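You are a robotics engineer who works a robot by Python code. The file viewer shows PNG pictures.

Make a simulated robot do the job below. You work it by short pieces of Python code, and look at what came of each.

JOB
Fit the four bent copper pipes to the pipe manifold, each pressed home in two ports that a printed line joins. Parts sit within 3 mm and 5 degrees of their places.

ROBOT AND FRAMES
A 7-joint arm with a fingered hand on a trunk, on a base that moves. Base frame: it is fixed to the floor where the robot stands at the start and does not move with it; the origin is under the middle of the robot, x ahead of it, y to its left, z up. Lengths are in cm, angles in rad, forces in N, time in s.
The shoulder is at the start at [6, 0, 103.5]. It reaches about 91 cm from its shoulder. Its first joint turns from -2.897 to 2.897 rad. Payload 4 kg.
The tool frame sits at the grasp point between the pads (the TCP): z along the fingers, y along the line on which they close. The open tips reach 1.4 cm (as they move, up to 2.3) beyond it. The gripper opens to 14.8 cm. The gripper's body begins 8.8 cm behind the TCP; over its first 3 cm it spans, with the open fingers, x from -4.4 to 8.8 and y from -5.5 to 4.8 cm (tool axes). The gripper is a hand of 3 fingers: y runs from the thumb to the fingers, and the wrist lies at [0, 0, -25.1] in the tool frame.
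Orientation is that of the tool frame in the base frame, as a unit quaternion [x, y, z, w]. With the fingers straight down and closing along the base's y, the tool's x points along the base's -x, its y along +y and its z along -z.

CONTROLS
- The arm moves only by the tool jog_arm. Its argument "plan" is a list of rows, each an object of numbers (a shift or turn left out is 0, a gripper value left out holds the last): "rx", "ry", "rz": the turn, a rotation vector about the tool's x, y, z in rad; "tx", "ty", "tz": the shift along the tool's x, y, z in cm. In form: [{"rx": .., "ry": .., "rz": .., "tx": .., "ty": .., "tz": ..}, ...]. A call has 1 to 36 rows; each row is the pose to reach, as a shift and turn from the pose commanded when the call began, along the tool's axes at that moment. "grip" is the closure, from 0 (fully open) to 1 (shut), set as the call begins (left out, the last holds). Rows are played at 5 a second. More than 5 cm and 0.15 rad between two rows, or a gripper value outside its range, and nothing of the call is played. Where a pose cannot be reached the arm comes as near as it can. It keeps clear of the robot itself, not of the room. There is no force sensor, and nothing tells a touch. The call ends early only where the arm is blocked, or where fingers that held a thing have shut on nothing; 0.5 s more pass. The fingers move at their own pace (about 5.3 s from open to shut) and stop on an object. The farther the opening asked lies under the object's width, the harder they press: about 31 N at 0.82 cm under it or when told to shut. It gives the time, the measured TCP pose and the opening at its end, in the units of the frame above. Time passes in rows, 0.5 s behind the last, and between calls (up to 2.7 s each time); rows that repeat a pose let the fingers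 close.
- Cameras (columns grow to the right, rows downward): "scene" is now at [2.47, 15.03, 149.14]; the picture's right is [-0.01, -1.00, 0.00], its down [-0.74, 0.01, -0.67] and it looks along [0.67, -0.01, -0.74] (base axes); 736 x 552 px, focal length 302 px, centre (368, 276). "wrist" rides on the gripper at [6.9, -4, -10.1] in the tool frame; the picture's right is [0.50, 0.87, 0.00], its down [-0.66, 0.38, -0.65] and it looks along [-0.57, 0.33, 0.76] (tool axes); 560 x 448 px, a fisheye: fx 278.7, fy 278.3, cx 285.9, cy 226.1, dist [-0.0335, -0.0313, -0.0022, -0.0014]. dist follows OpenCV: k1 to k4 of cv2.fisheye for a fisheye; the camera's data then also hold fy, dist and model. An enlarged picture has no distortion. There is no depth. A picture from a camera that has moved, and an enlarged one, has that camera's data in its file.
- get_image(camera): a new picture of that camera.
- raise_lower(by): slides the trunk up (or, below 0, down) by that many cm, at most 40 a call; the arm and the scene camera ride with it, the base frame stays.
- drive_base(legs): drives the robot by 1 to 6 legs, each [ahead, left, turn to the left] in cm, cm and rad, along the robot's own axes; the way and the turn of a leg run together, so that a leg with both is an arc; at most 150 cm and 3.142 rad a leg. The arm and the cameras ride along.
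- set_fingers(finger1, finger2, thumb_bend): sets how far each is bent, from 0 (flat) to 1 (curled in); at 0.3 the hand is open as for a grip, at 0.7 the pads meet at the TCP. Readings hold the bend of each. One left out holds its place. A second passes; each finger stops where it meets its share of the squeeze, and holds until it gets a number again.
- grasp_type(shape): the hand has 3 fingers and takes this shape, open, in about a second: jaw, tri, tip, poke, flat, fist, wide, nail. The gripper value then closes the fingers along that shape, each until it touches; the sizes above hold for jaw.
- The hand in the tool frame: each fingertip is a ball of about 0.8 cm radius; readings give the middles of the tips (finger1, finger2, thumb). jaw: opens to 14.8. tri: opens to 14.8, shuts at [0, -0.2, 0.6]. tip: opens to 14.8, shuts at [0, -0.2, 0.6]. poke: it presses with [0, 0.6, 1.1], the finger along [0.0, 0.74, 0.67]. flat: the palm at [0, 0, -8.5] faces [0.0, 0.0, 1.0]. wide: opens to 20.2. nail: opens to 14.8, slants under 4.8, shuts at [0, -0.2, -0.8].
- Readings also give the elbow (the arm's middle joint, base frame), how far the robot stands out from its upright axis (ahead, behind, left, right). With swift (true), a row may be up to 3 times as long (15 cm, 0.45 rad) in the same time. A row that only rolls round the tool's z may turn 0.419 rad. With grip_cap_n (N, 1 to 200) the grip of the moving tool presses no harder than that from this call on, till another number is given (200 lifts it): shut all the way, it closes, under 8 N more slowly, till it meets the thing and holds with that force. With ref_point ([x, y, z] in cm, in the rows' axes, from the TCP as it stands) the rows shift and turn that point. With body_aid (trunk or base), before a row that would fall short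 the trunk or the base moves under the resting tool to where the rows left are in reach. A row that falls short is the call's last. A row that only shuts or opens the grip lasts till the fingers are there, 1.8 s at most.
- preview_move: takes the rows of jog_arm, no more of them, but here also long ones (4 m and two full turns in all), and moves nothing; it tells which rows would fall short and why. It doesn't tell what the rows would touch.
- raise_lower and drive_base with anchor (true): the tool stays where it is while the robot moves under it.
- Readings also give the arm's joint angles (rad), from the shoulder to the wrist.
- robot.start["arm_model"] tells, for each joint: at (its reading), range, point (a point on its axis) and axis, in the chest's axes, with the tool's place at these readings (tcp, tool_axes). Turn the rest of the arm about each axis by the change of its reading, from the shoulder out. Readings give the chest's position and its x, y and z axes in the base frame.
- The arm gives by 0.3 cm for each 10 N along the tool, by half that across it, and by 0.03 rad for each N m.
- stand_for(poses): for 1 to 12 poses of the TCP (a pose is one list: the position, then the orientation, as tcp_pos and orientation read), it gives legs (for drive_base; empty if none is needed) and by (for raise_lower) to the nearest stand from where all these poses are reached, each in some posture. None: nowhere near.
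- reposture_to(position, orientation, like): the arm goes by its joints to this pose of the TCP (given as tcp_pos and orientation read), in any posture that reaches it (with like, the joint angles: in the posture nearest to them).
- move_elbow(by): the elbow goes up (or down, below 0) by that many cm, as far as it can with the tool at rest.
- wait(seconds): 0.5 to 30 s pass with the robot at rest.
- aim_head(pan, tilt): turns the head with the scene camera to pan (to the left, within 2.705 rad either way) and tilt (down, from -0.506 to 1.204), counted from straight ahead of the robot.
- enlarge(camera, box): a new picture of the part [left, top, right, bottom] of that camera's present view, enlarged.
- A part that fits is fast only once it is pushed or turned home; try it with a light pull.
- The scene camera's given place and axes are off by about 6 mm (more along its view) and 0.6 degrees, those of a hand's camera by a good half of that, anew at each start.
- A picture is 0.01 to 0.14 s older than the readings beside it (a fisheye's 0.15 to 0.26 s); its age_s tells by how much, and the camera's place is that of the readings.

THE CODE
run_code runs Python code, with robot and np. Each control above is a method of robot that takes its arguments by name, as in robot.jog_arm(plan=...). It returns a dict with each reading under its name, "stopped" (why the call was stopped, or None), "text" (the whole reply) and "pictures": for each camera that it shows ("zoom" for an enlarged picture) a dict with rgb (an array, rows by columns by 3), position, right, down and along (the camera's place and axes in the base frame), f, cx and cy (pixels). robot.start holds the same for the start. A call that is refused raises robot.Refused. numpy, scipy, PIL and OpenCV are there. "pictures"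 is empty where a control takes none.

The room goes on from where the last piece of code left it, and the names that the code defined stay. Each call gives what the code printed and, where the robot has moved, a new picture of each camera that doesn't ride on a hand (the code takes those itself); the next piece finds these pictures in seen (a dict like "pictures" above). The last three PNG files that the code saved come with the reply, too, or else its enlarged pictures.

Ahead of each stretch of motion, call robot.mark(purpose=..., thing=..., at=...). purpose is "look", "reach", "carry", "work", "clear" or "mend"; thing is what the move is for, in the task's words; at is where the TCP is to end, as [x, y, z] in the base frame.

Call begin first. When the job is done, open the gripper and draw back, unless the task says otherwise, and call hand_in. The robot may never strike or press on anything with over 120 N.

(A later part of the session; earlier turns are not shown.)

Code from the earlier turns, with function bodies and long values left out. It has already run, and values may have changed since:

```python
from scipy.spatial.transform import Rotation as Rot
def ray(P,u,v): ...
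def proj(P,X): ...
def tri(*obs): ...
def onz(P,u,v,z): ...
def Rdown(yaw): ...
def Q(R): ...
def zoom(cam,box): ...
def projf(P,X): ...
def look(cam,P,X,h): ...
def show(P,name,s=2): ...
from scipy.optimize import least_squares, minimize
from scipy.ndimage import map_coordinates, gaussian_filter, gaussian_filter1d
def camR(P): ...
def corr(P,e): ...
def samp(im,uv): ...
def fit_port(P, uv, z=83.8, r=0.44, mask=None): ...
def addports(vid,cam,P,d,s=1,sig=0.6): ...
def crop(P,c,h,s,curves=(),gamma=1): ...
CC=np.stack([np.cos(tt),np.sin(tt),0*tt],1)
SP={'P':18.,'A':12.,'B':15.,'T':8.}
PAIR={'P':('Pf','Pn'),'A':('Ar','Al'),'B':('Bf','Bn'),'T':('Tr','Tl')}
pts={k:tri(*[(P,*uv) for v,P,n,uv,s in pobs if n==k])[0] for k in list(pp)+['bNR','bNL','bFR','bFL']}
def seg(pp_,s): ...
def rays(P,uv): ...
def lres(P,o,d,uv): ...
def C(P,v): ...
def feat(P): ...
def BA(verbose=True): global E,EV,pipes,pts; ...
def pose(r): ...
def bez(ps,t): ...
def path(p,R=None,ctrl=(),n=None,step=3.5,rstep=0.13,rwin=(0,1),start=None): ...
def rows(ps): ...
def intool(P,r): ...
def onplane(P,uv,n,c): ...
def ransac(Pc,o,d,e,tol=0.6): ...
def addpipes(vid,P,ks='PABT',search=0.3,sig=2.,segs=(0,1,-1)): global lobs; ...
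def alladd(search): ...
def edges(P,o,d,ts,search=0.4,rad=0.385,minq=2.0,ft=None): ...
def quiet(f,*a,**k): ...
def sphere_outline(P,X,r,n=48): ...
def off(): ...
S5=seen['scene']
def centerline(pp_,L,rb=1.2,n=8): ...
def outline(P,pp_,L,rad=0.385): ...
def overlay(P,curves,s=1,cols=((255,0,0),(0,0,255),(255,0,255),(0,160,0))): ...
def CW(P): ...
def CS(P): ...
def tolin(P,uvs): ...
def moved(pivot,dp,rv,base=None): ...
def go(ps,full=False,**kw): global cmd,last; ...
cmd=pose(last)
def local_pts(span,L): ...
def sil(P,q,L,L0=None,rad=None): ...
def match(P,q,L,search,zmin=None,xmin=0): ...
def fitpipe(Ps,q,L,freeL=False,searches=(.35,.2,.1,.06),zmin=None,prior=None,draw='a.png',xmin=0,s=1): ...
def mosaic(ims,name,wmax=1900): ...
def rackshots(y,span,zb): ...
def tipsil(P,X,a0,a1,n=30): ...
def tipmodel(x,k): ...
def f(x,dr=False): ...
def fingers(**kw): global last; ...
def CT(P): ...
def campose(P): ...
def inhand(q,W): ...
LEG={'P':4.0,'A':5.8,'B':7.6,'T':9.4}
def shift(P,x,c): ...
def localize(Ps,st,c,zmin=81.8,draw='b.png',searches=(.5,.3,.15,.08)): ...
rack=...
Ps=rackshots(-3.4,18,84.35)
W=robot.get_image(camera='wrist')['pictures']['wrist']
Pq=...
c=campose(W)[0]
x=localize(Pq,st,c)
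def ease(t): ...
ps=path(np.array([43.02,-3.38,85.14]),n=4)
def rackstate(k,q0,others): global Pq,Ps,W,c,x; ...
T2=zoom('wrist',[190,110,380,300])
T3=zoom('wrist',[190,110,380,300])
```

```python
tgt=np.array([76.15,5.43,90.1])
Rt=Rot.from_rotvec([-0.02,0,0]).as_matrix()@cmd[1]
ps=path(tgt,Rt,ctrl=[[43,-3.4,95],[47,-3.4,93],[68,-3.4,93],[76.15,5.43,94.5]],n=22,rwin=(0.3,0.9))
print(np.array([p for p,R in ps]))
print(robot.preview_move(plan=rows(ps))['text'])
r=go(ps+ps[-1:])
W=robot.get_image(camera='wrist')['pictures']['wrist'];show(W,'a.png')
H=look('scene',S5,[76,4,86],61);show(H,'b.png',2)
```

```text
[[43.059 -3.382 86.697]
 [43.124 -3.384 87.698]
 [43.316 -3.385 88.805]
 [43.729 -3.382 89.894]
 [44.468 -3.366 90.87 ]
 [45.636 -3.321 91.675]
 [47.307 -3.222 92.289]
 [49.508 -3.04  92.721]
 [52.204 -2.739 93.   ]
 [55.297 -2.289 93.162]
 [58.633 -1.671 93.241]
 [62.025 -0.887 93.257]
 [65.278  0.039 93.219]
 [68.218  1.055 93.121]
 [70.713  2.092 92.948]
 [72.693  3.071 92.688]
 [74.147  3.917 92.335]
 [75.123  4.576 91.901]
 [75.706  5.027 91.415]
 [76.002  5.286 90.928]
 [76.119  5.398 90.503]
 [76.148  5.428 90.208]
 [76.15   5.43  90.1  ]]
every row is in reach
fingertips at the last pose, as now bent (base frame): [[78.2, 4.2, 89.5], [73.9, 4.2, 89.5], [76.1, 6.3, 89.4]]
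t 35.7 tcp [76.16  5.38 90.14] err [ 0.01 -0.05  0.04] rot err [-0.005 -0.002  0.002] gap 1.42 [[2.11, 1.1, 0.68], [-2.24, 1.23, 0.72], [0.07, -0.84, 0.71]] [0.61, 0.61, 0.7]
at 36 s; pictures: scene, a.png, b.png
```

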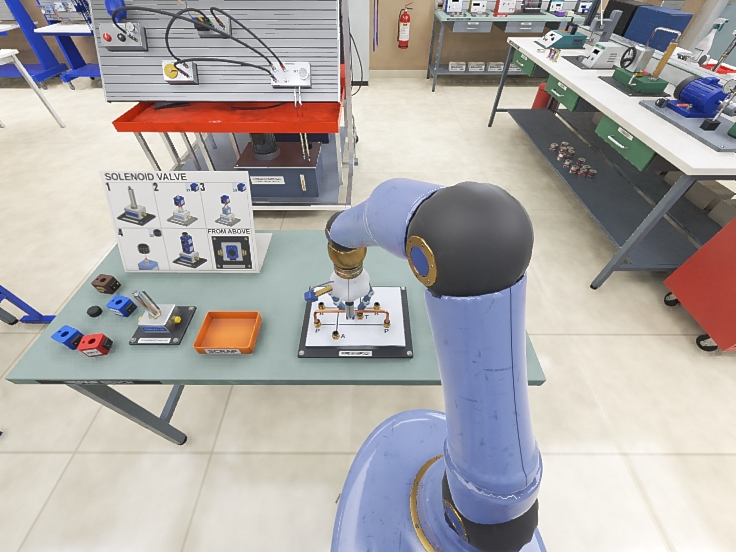

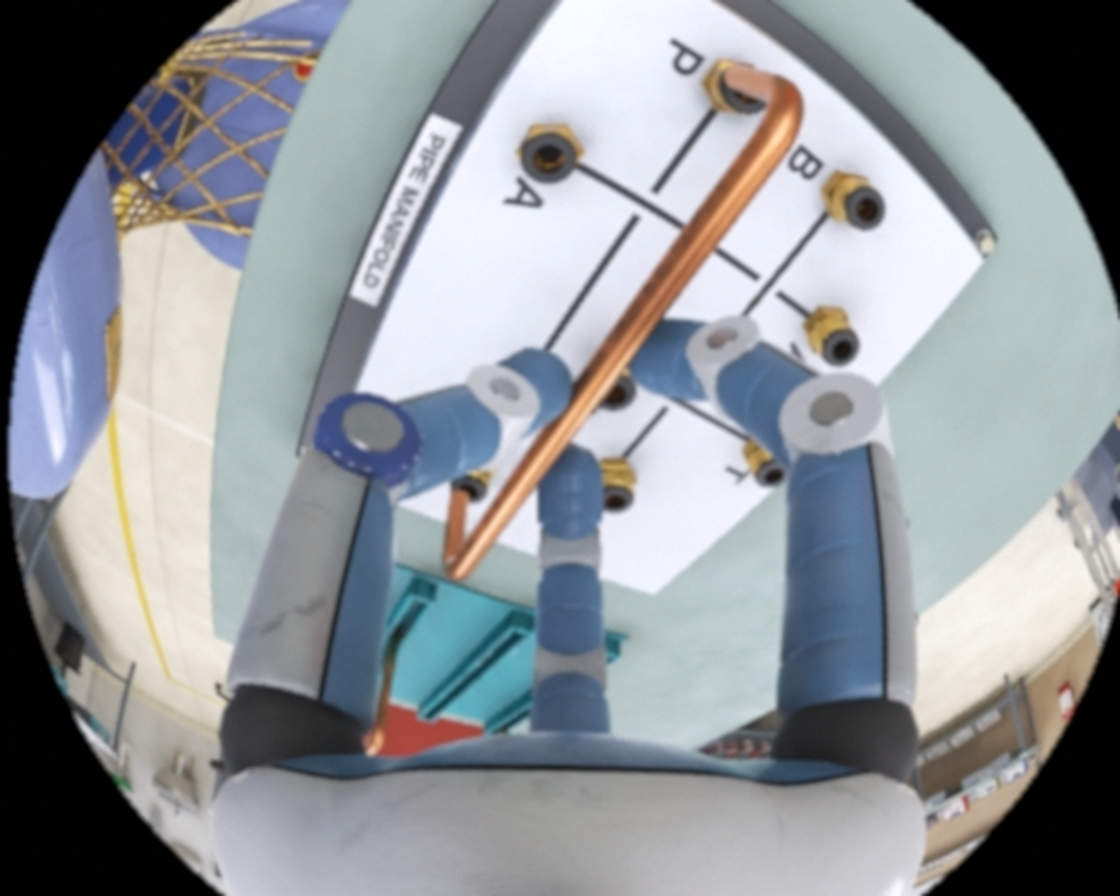

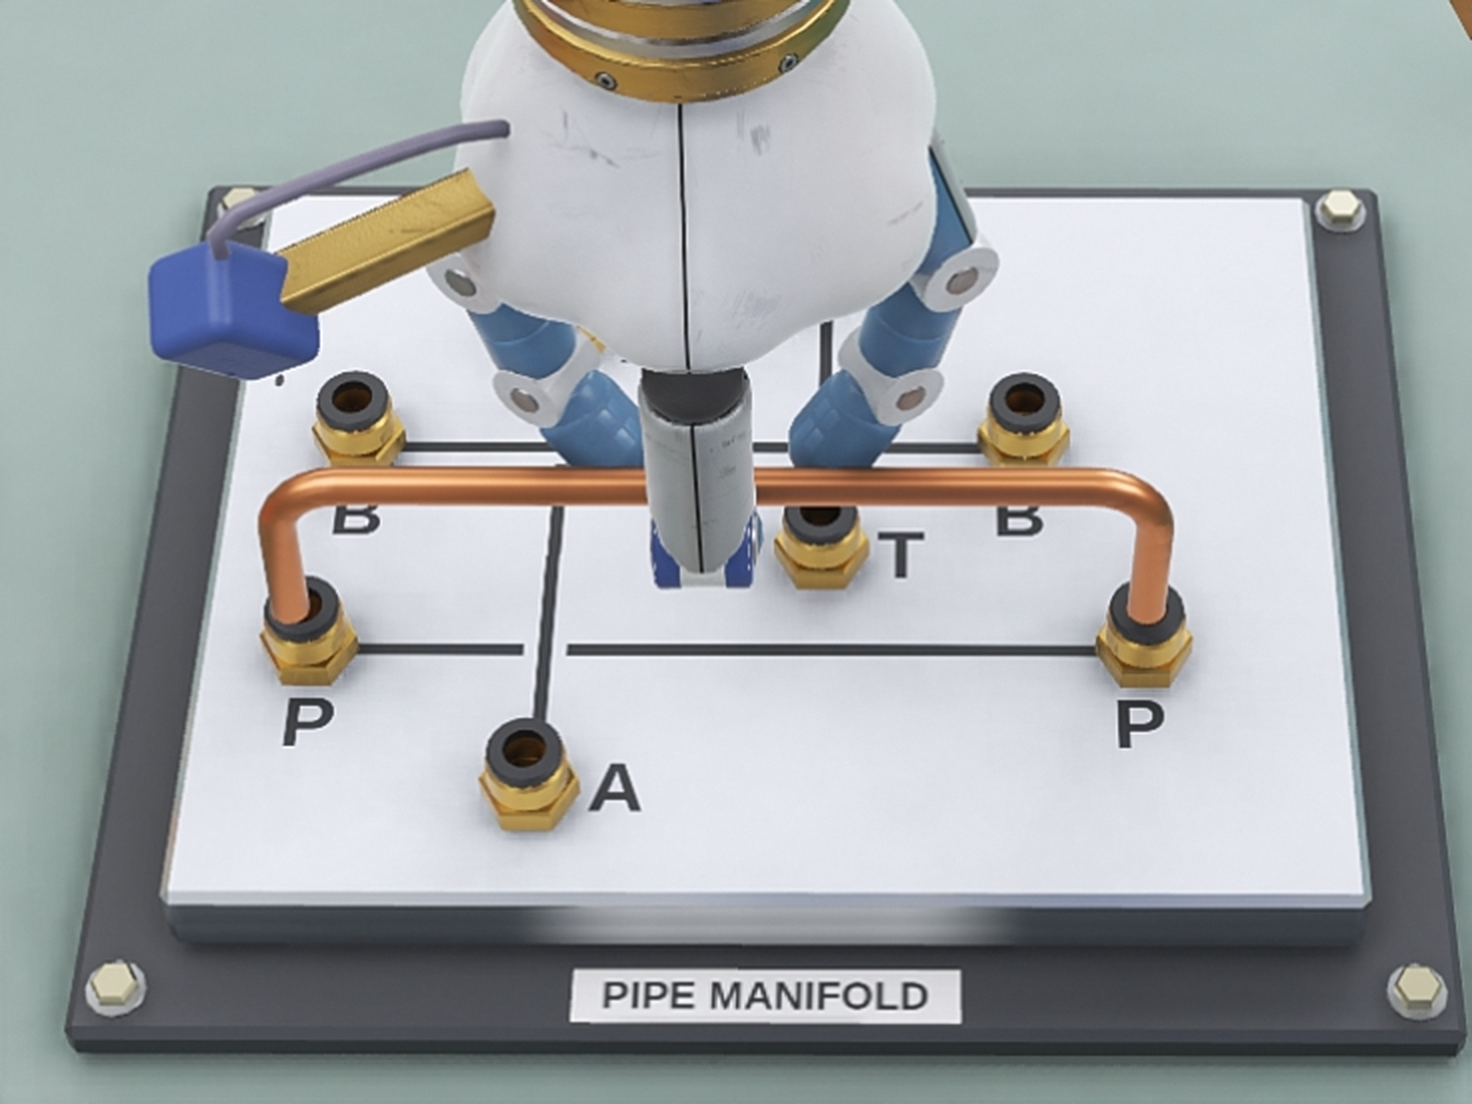

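```python
ZP=84.47
def locports(obs,c,sig=0.012,prior=(.2,.2,.2,.004,.004,.004)):
    def f(x):
        r=[x/prior]
        for P,k,uv in obs:
            Pn=shift(P,x,c);o,d=ray(Pn,*uv);r.append(np.cross(pts[k]-o,d)/sig)
        return np.concatenate(r)
    res=least_squares(f,np.zeros(6),x_scale=[1,1,1,.05,.05,.05],loss='soft_l1')
    print(' shift',res.x[:3],res.x[3:]*1000,'res',{k:round(float(v),3) for (P,k,uv),v in zip(obs,np.linalg.norm(res.fun[6:].reshape(-1,3),axis=1)*sig)})
    return res.x
def measure(k,q0,wports,sports,freeL=False,zmin=None,searches=(.35,.2,.1,.06),draw='a.png'):
    global W,Ps,cw,xw,Rw,pq
    W=robot.get_image(camera='wrist')['pictures']['wrist'];cw,Rw=campose(W)
    obs=[];pq=[]
    for n in wports:
        P=CW(look('wrist',W,pts[n],30));uv,s=fit_port(P,proj(P,pts[n]),ZP,r=0.43);obs.append((P,n,uv))
        pq.append(crop(P,uv,100,1.5,[proj(P,onz(P,*uv,ZP)+CC*.43)]))
    xw=locports(obs,cw)
    mid=(pts[PAIR[k][0]]+pts[PAIR[k][1]])/2
    H=CS(look('scene',S5,[76,3,86],61))
    obs=[(H,n,fit_port(H,proj(H,pts[n]),ZP)[0]) for n in sports]
    xs=locports(obs,mid,sig=0.015,prior=(.05,.05,.05,.0005,.0005,.0005));H=shift(H,xs,mid)
    e1,d1=seg(np.array(q0,float),1);e2,d2=seg(np.array(q0,float),-1);L=LEG[k]
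    Ps=[shift(CW(P),xw,cw) for P in (look('wrist',W,q0[:3],95),look('wrist',W,e1+d1*(L-1.5),38),look('wrist',W,e2+d2*(L-1.7),34))]+[H]
    print(' tcp located',cw+xw[:3],'cmd',cmd[0])
    q,L=fitpipe(Ps,q0,L,freeL=freeL,zmin=zmin,searches=searches,draw=draw)
    Rt=Rot.from_rotvec(xw[3:]).as_matrix()@Rw
    print(' in hand',Rt.T@(q[:3]-cw-xw[:3]),Rot.from_matrix(Rt.T@Rot.from_rotvec(q[3:6]).as_matrix()@np.diag([1,-1,-1])).as_rotvec())
    for s_,n in zip((1,-1),PAIR[k]):o,d=seg(q,s_);print(' tip - port',n,o+d*L-pts[n])
    print(' rot to go',Rot.from_matrix(goalR(k)@Rot.from_rotvec(q[3:6]).as_matrix().T).as_rotvec())
    return q,L
def goalR(k):
    d=pts[PAIR[k][0]]-pts[PAIR[k][1]];return Rot.from_rotvec([0,0,np.arctan2(d[1],d[0])]).as_matrix()
RB=1.5
q,L=measure('P',[76.2,5.4,89.3,0.1,0,0,18.025],['Al','Bf','Ar','Tr','Bn'],['Al','Bf','Bn'],freeL=True)
mosaic(pq,'b.png')
```

```text
shift [-0.082  0.403  0.075] [-1.807  6.67  -1.852] res {'Al': 0.316, 'Bf': 0.022, 'Ar': 0.005, 'Tr': 0.015, 'Bn': 0.011}
 shift [ 0.037 -0.002 -0.001] [0.021 0.033 0.066] res {'Al': 0.004, 'Bf': 0.007, 'Bn': 0.003}
 tcp located [76.152  5.712 90.144] cmd [76.15  5.43 90.1 ]
pipe [76.126  5.517 89.051  0.083 -0.014  0.008] L 3.997 rad [0.381 0.403 0.391 0.387] n [100, 39, 53, 155] med 0.56 sd [0.01  0.009 0.017 0.004 0.002 0.001 0.023]
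  tip 1 [85.193  5.914 85.2  ]
  tip -1 [67.171  5.785 84.935]
  in tool [-0.037 -0.161  1.086] [ 0.105  0.012 -0.012]
 in hand [-0.02   0.172  1.097] [ 0.104  0.019 -0.015]
 tip - port Pf [0.056 0.59  0.731]
 tip - port Pn [0.058 0.347 0.465]
 rot to go [-0.083  0.015 -0.014]
at 36 s; pictures: a.png, b.png
```

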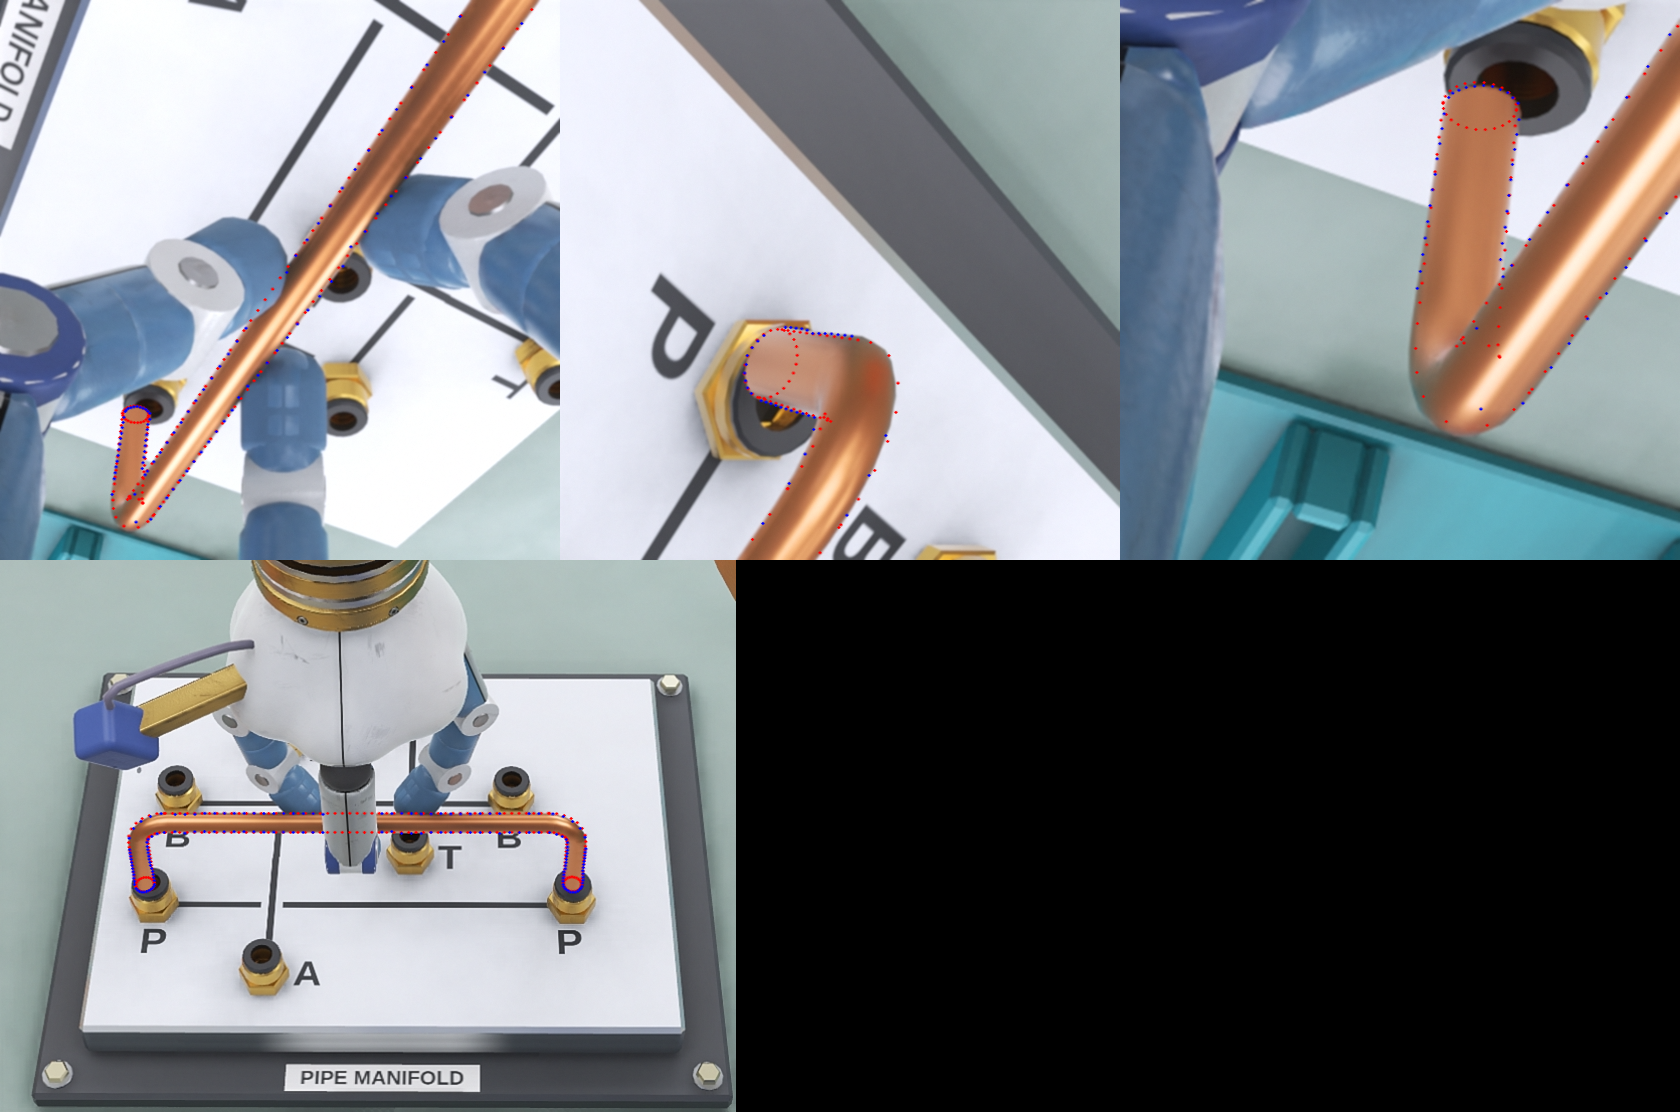

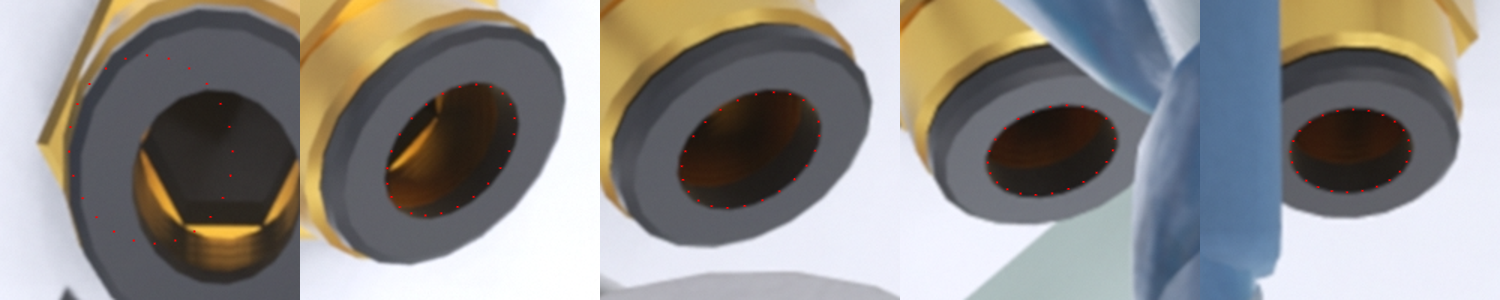

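```python
def fit_port2(P,uv,search=0.6):
    a=gaussian_filter(P['rgb'].astype(float),(0.7,0.7,0))
    X=onz(P,*uv,ZP);t=np.linspace(0,2*np.pi,90,endpoint=False);Cc=np.stack([np.cos(t),np.sin(t),0*t],1)
    m=a.mean(2);grey=(np.abs(a[...,0]-a[...,2])<0.2*m)&(np.abs(a[...,0]-a[...,1])<0.1*m)&(m>55)&(m<135)
    al=np.vstack([proj(P,X+Cc*r_) for r_ in np.linspace(.3,.9,10)]);v=samp(m,al)[samp(grey.astype(float),al)>.9]
    g0=np.percentile(v,60)
    d=np.abs(m-g0)/g0/0.28+np.maximum(0,np.abs(a[...,0]-a[...,2])/np.maximum(m,20)-0.12)/0.3
    M=np.clip(1.15-d,0,1)
    def f(c,dr):
        Y=X+[c[0],c[1],0]
        s=0
        for k in dr:
            s+=np.mean(samp(M,proj(P,Y+Cc*(.43+k)))-samp(M,proj(P,Y+Cc*(.43-k))))+np.mean(samp(M,proj(P,Y+Cc*(.725-k)))-samp(M,proj(P,Y+Cc*(.725+k))))
        return -s/len(dr)
    g=np.arange(-search,search+.01,0.06)
    c=np.array(min([(i,j) for i in g for j in g],key=lambda c:f(c,(.09,))))
    res=minimize(f,c,args=((.012,.025,.045),),method='Nelder-Mead',options=dict(initial_simplex=[c,c+[.03,0],c+[0,.03]],xatol=.001,fatol=.001))
    return proj(P,X+[*res.x,0]),-res.fun
def measure(k,q0,wports,sports,freeL=False,zmin=None,searches=(.35,.2,.1,.06),draw='a.png'):
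    global W,Ps,cw,xw,Rw,pq,wobs,hand
    W=robot.get_image(camera='wrist')['pictures']['wrist'];cw,Rw=campose(W)
    obs=[];pq=[]
    for n in wports:
        P=CW(look('wrist',W,pts[n]-xw[:3],32));uv,s=fit_port2(P,proj(P,pts[n]-xw[:3]))
        if s>0.35:obs.append((P,n,uv))
        X=onz(P,*uv,ZP);pq.append(crop(P,uv,120,1.1,[proj(P,X+CC*.43),proj(P,X+CC*.725)]))
    xw=locports(obs,cw,prior=(.4,.4,.4,.008,.008,.012));wobs=obs
    mid=(pts[PAIR[k][0]]+pts[PAIR[k][1]])/2
    H=CS(look('scene',S5,[76,3,86],61))
    obs=[(H,n,fit_port(H,proj(H,pts[n]),ZP)[0]) for n in sports]
    xs=locports(obs,mid,sig=0.015,prior=(.05,.05,.05,.0005,.0005,.0005));H=shift(H,xs,mid)
    q0=np.array(q0,float);e1,d1=seg(q0,1);e2,d2=seg(q0,-1);L=LEG[k]
    Ps=[shift(CW(P),xw,cw) for P in (zoom('wrist',[190,110,380,300]),look('wrist',W,e1+d1*(L-1.5)-xw[:3],38),look('wrist',W,e2+d2*(L-1.7)-xw[:3],34))]+[H]
    print(' tcp located',cw+xw[:3],'cmd',cmd[0])
    q,L=fitpipe(Ps,q0,L,freeL=freeL,zmin=zmin,searches=searches,draw=draw)
    Rt=Rot.from_rotvec(xw[3:]).as_matrix()@Rw;hand=(cw+xw[:3],Rt)
    print(' in hand',Rt.T@(q[:3]-cw-xw[:3]),Rot.from_matrix(Rt.T@Rot.from_rotvec(q[3:6]).as_matrix()@np.diag([1,-1,-1])).as_rotvec())
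    for s_,n in zip((1,-1),PAIR[k]):o,d=seg(q,s_);print(' tip - port',n,o+d*L-pts[n])
    print(' rot to go',Rot.from_matrix(goalR(k)@Rot.from_rotvec(q[3:6]).as_matrix().T).as_rotvec())
    return q,L
q,L=measure('P',q,['Al','Bf','Ar','Tr','Bn','Pf','Pn','Tl'],['Al','Bf','Bn'],freeL=True)
qw,_=fitpipe(Ps[:3],q,4.0,draw=None);qs,_=fitpipe(Ps[3:],q,4.0,draw=None)
mosaic(pq+[T3['rgb'],Ps[0]['rgb']],'b.png')
```

```text
shift [-0.1    0.501  0.146] [-5.147  2.363  0.471] res {'Al': 0.007, 'Bf': 0.011, 'Ar': 0.005, 'Tr': 0.008, 'Bn': 0.015, 'Pf': 0.011, 'Pn': 0.003, 'Tl': 0.013}
 shift [ 0.037 -0.002 -0.002] [0.019 0.035 0.07 ] res {'Al': 0.004, 'Bf': 0.007, 'Bn': 0.003}
 tcp located [76.134  5.81  90.215] cmd [76.15  5.43 90.1 ]
pipe [76.099  5.667 89.26   0.06  -0.019  0.01 ] L 4.137 rad [0.376 0.401 0.387 0.377] n [101, 46, 61, 157] med 0.39 sd [0.007 0.008 0.015 0.003 0.001 0.001 0.02 ]
  tip 1 [85.188  6.003 85.306]
  tip -1 [67.167  5.827 84.955]
  in tool [-0.064 -0.306  0.874] [ 0.082  0.017 -0.014]
 in hand [-0.034  0.12   0.958] [ 0.083  0.019 -0.015]
 tip - port Pf [0.051 0.679 0.836]
 tip - port Pn [0.055 0.389 0.486]
 rot to go [-0.06   0.019 -0.017]
pipe [75.957  5.714 89.391  0.072 -0.048  0.022] L 4.000 rad [0.375 0.394 0.391] n [99, 40, 59] med 0.41 sd [0.037 0.022 0.056 0.002 0.007 0.003 0.   ]
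  tip 1 [85.146  6.19  85.848]
  tip -1 [67.147  5.819 84.964]
  in tool [-0.206 -0.349  0.741] [ 0.094  0.046 -0.026]
pipe [76.107  5.598 89.155  0.092 -0.018  0.009] L 4.000 rad [0.375] n [154] med 0.41 sd [0.022 0.024 0.034 0.003 0.006 0.004 0.   ]
  tip 1 [85.188  6.037 85.338]
  tip -1 [67.167  5.898 85.008]
  in tool [-0.056 -0.24   0.98 ] [ 0.114  0.016 -0.012]
at 36 s; pictures: a.png, b.png
```

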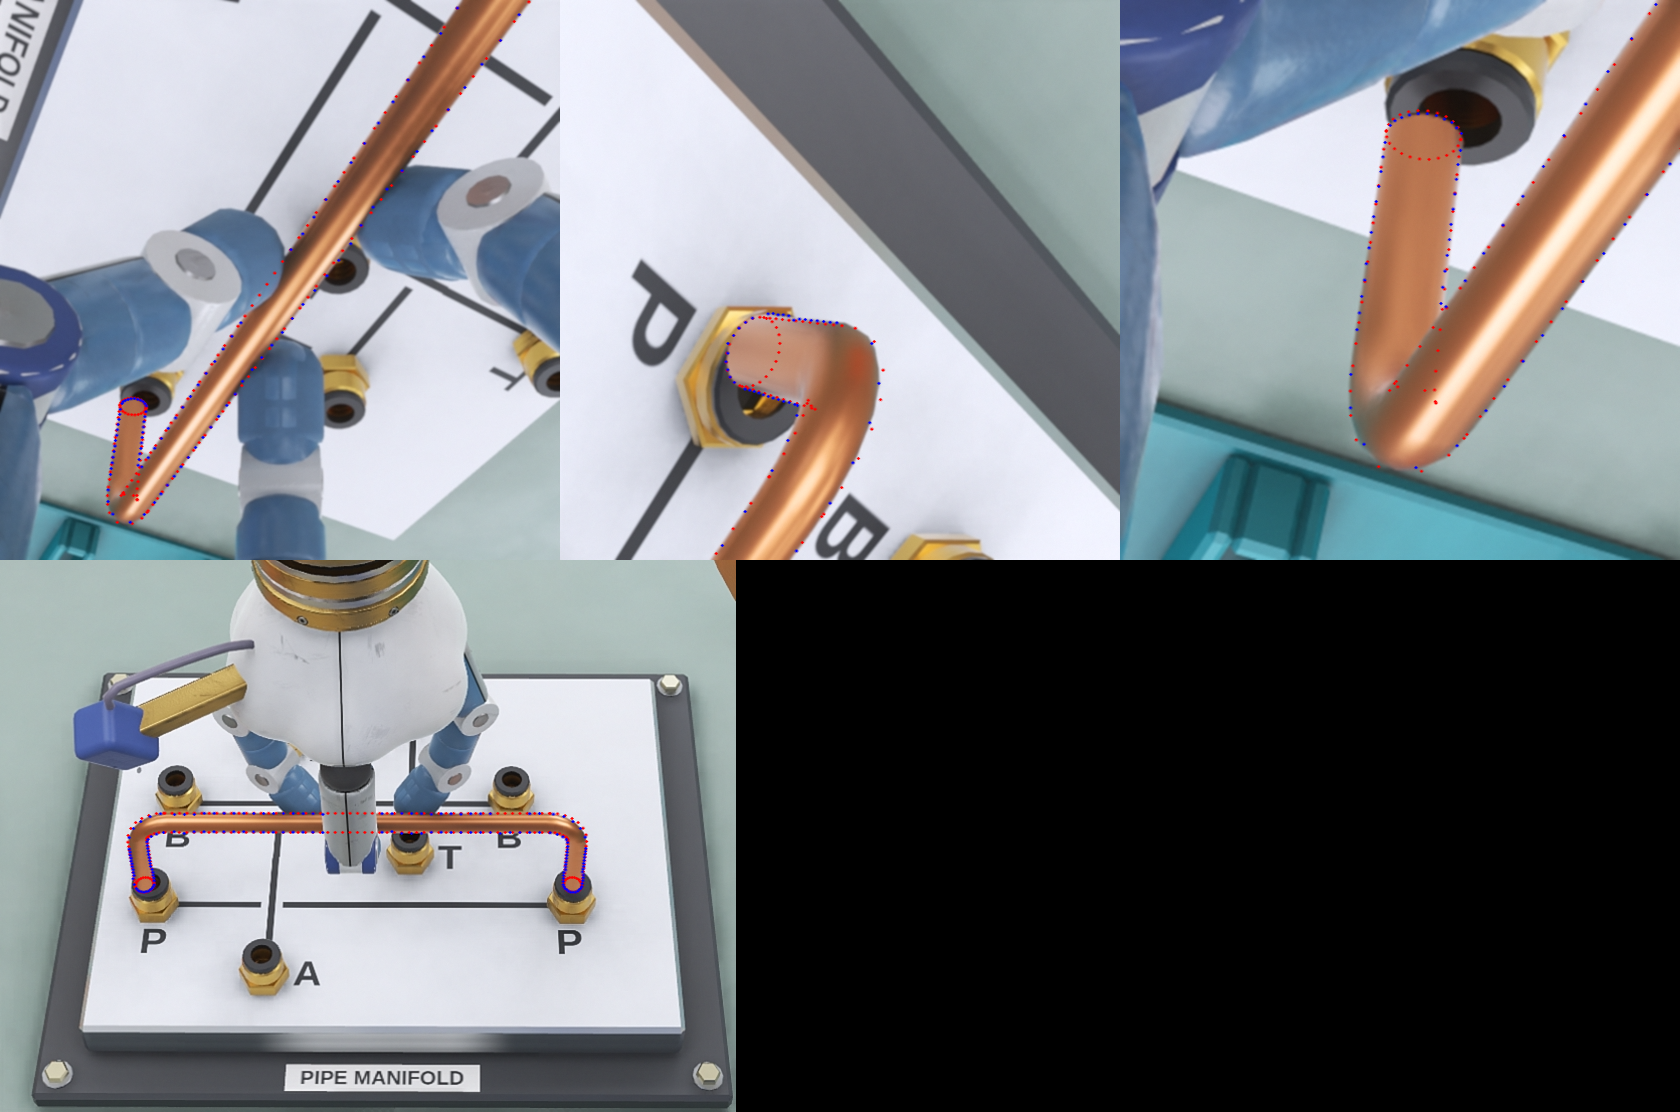

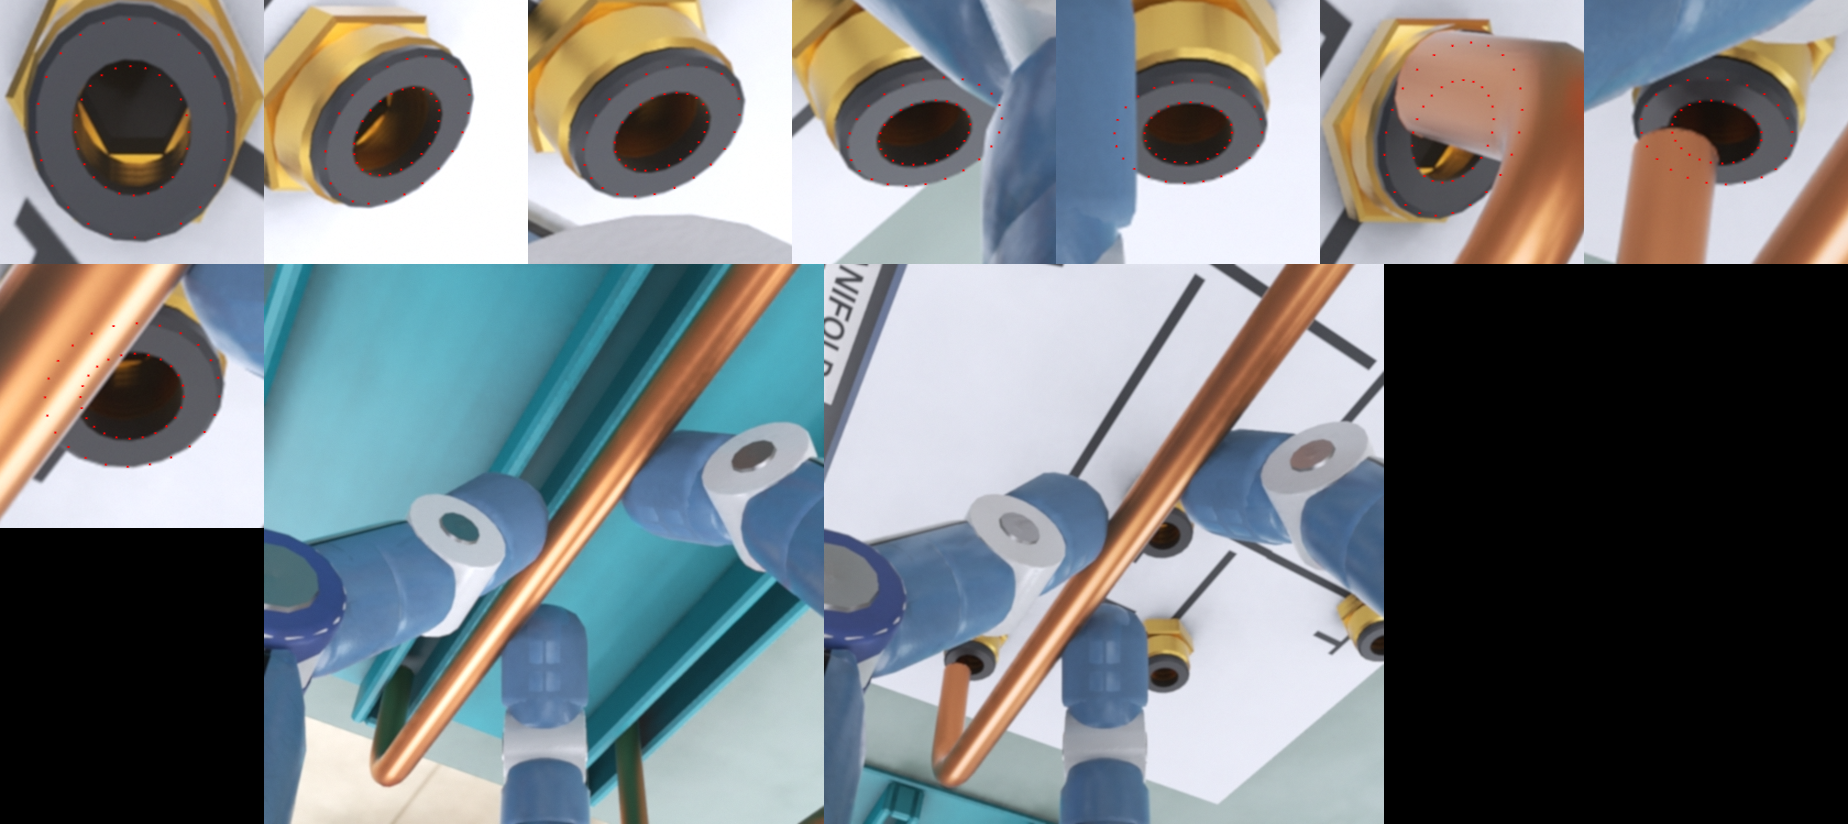

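```python
LEG={'P':4.12,'A':5.92,'B':7.72,'T':9.52}
def target(k,q,L,h,gain=(1,1,1)):
    mid=(pts[PAIR[k][0]]+pts[PAIR[k][1]])/2;Rq=Rot.from_rotvec(q[3:6]).as_matrix()
    tipm=q[:3]-Rq[:,2]*L;D=Rot.from_rotvec(Rot.from_matrix(goalR(k)@Rq.T).as_rotvec()*gain).as_matrix()
    newhand=mid+[0,0,h]+D@(hand[0]-tipm)
    return cmd[0]+newhand-hand[0],D@cmd[1]
p1,Rr=target('P',q,L,0.22);print(p1)
ps=path(p1,Rr,n=3);r=go(ps+ps[-1:])
def nominal(k,h):
    mid=(pts[PAIR[k][0]]+pts[PAIR[k][1]])/2
    return np.r_[mid+[0,0,LEG[k]+h],Rot.from_matrix(goalR(k)).as_rotvec(),np.linalg.norm(pts[PAIR[k][0]]-pts[PAIR[k][1]])]
q,L=measure('P',nominal('P',0.22),['Al','Bf','Ar','Tr','Bn','Pf','Pn','Tl'],['Al','Bf','Bn'],freeL=True)
```

```text
[76.197  5.2   89.656]
t 36.7 tcp [76.26  5.14 89.61] err [ 0.063 -0.06  -0.046] rot err [ 0.001  0.003 -0.002] gap 1.42 [[2.11, 1.1, 0.68], [-2.24, 1.23, 0.72], [0.07, -0.84, 0.71]] [0.61, 0.61, 0.7]
 shift [-0.012  0.631 -0.021] [-2.495  2.412 -2.841] res {'Al': 0.013, 'Bf': 0.004, 'Ar': 0.009, 'Bn': 0.008, 'Pf': 0.036, 'Tl': 0.018}
 shift [ 0.035 -0.003 -0.002] [0.028 0.031 0.072] res {'Al': 0.006, 'Bf': 0.008, 'Bn': 0.002}
 tcp located [76.167  5.683 89.628] cmd [76.197  5.2   89.656]
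pipe [76.113  5.558 88.85  -0.013  0.001 -0.008] L 4.257 rad [0.373 0.404 0.385 0.372] n [102, 45, 61, 159] med 0.36 sd [0.008 0.009 0.016 0.003 0.002 0.001 0.022]
  tip 1 [85.122  5.429 84.587]
  tip -1 [67.098  5.58  84.599]
  in tool [-0.141 -0.471  0.729] [ 0.063  0.021 -0.016]
 in hand [-0.034  0.063  0.786] [ 0.067  0.022 -0.016]
 tip - port Pf [-0.015  0.104  0.117]
 tip - port Pn [-0.015  0.142  0.13 ]
 rot to go [ 0.013 -0.001  0.002]
at 37 s; pictures: scene, a.png
```

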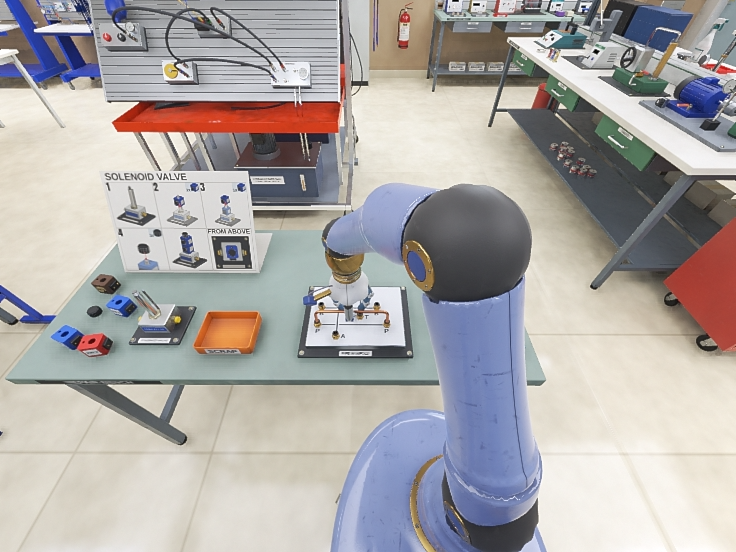

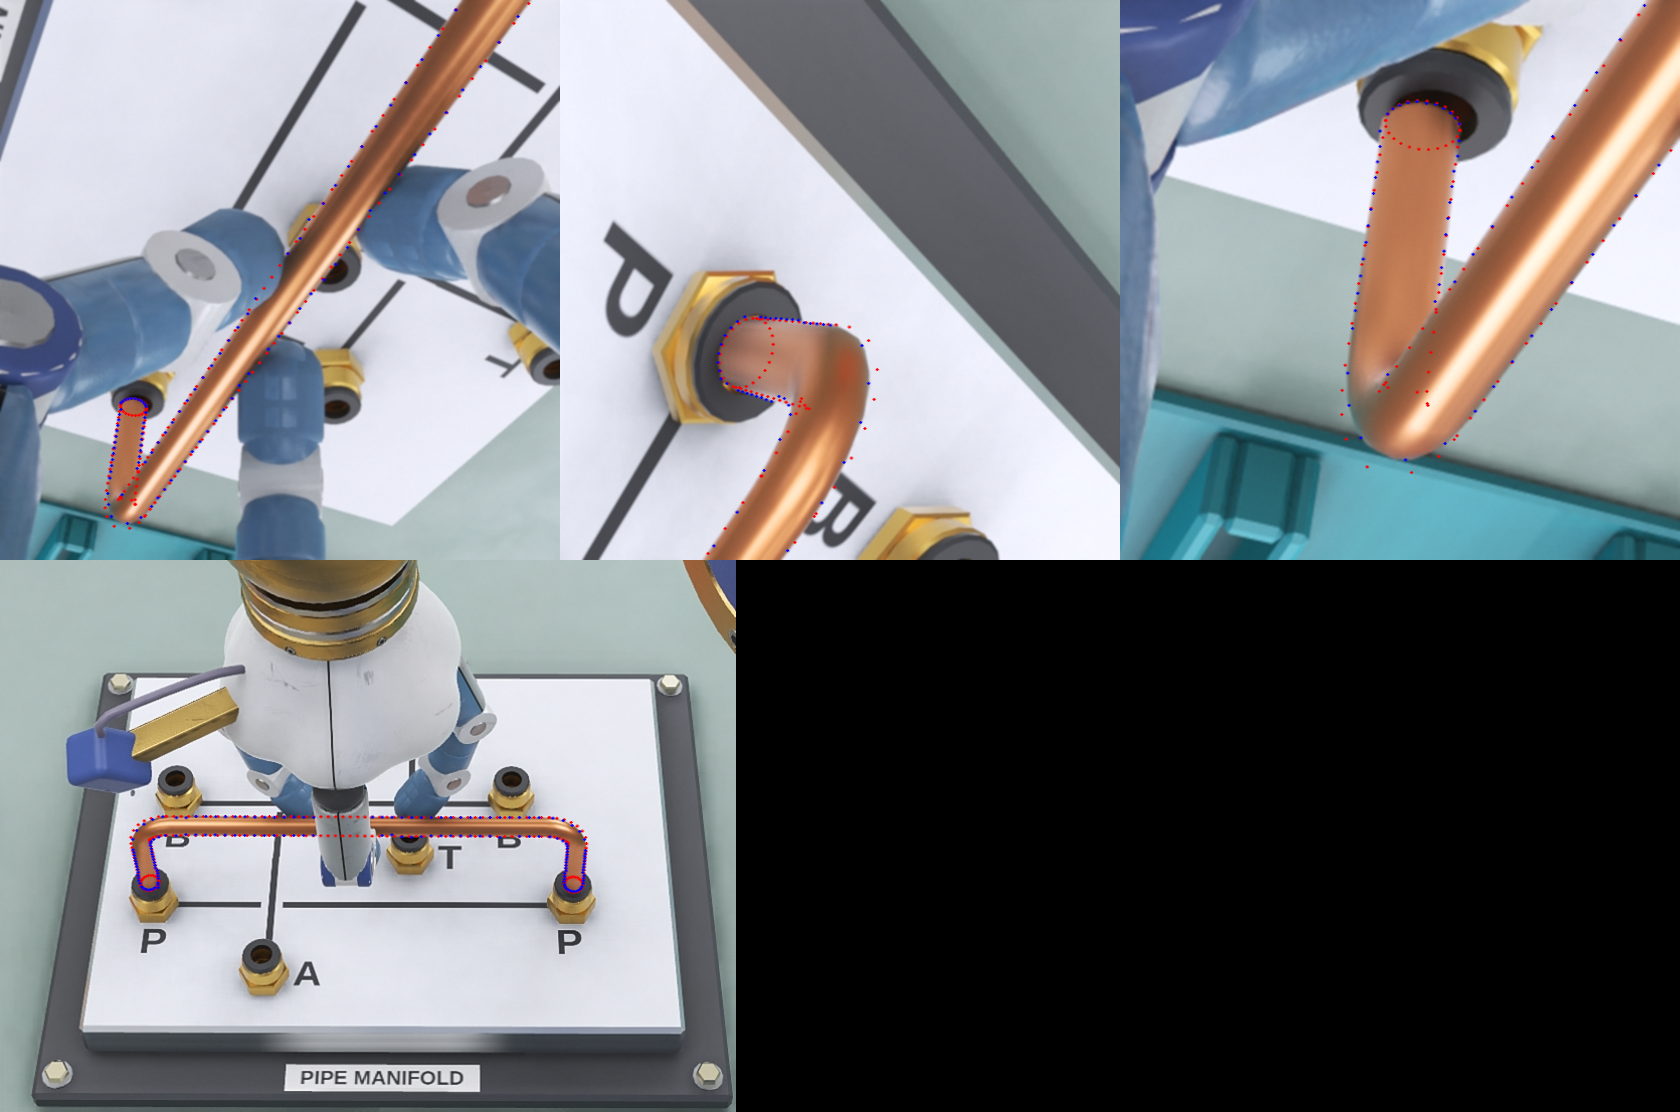

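```python
b=cmd[0].copy()
ps=[(b+[0.01,-0.10,0],cmd[1]),(b+[0.01,-0.11,-0.1],cmd[1]),(b+[0.01,-0.11,-0.28],cmd[1]),(b+[0.01,-0.11,-0.33],cmd[1])]
r=go(ps+ps[-1:])
q,L=measure('P',nominal('P',-0.2),['Al','Bf','Ar','Tr','Bn','Tl'],['Al','Bf','Bn'],zmin=ZP+0.1)
mosaic([look('wrist',W,pts[n]-xw[:3],20)['rgb'] for n in ('Pf','Pn')]+[crop(Ps[3],proj(Ps[3],pts[n]),35,5) for n in ('Pf','Pn')],'b.png')
```

```text
t 37.7 tcp [76.18  5.04 89.29] err [-0.027 -0.05  -0.036] rot err [-0.001  0.003  0.   ] gap 1.42 [[2.11, 1.1, 0.68], [-2.24, 1.23, 0.72], [0.07, -0.84, 0.71]] [0.61, 0.61, 0.7]
 shift [0.142 0.456 0.081] [-3.224 -0.461 -1.317] res {'Al': 0.007, 'Bf': 0.007, 'Ar': 0.013, 'Tr': 0.008, 'Bn': 0.006, 'Tl': 0.017}
 shift [ 0.041 -0.001 -0.001] [0.022 0.035 0.041] res {'Al': 0.004, 'Bf': 0.007, 'Bn': 0.002}
 tcp located [76.137  5.494 89.406] cmd [76.207  5.09  89.326]
pipe [76.063  5.307 88.478  0.024 -0.001 -0.007] L 4.120 rad [0.377 0.4   0.389 0.374] n [91, 32, 47, 132] med 0.33 sd [0.008 0.01  0.017 0.004 0.002 0.001 0.   ]
  tip 1 [85.081  5.346 84.37 ]
  tip -1 [67.057  5.469 84.349]
  in tool [-0.106 -0.327  0.791] [ 0.102  0.023 -0.015]
 in hand [-0.052  0.115  0.94 ] [ 0.103  0.021 -0.016]
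 tip - port Pf [-0.056  0.021 -0.1  ]
 tip - port Pn [-0.056  0.031 -0.12 ]
 rot to go [-0.024  0.001  0.001]
at 38 s; pictures: scene, a.png, b.png
```

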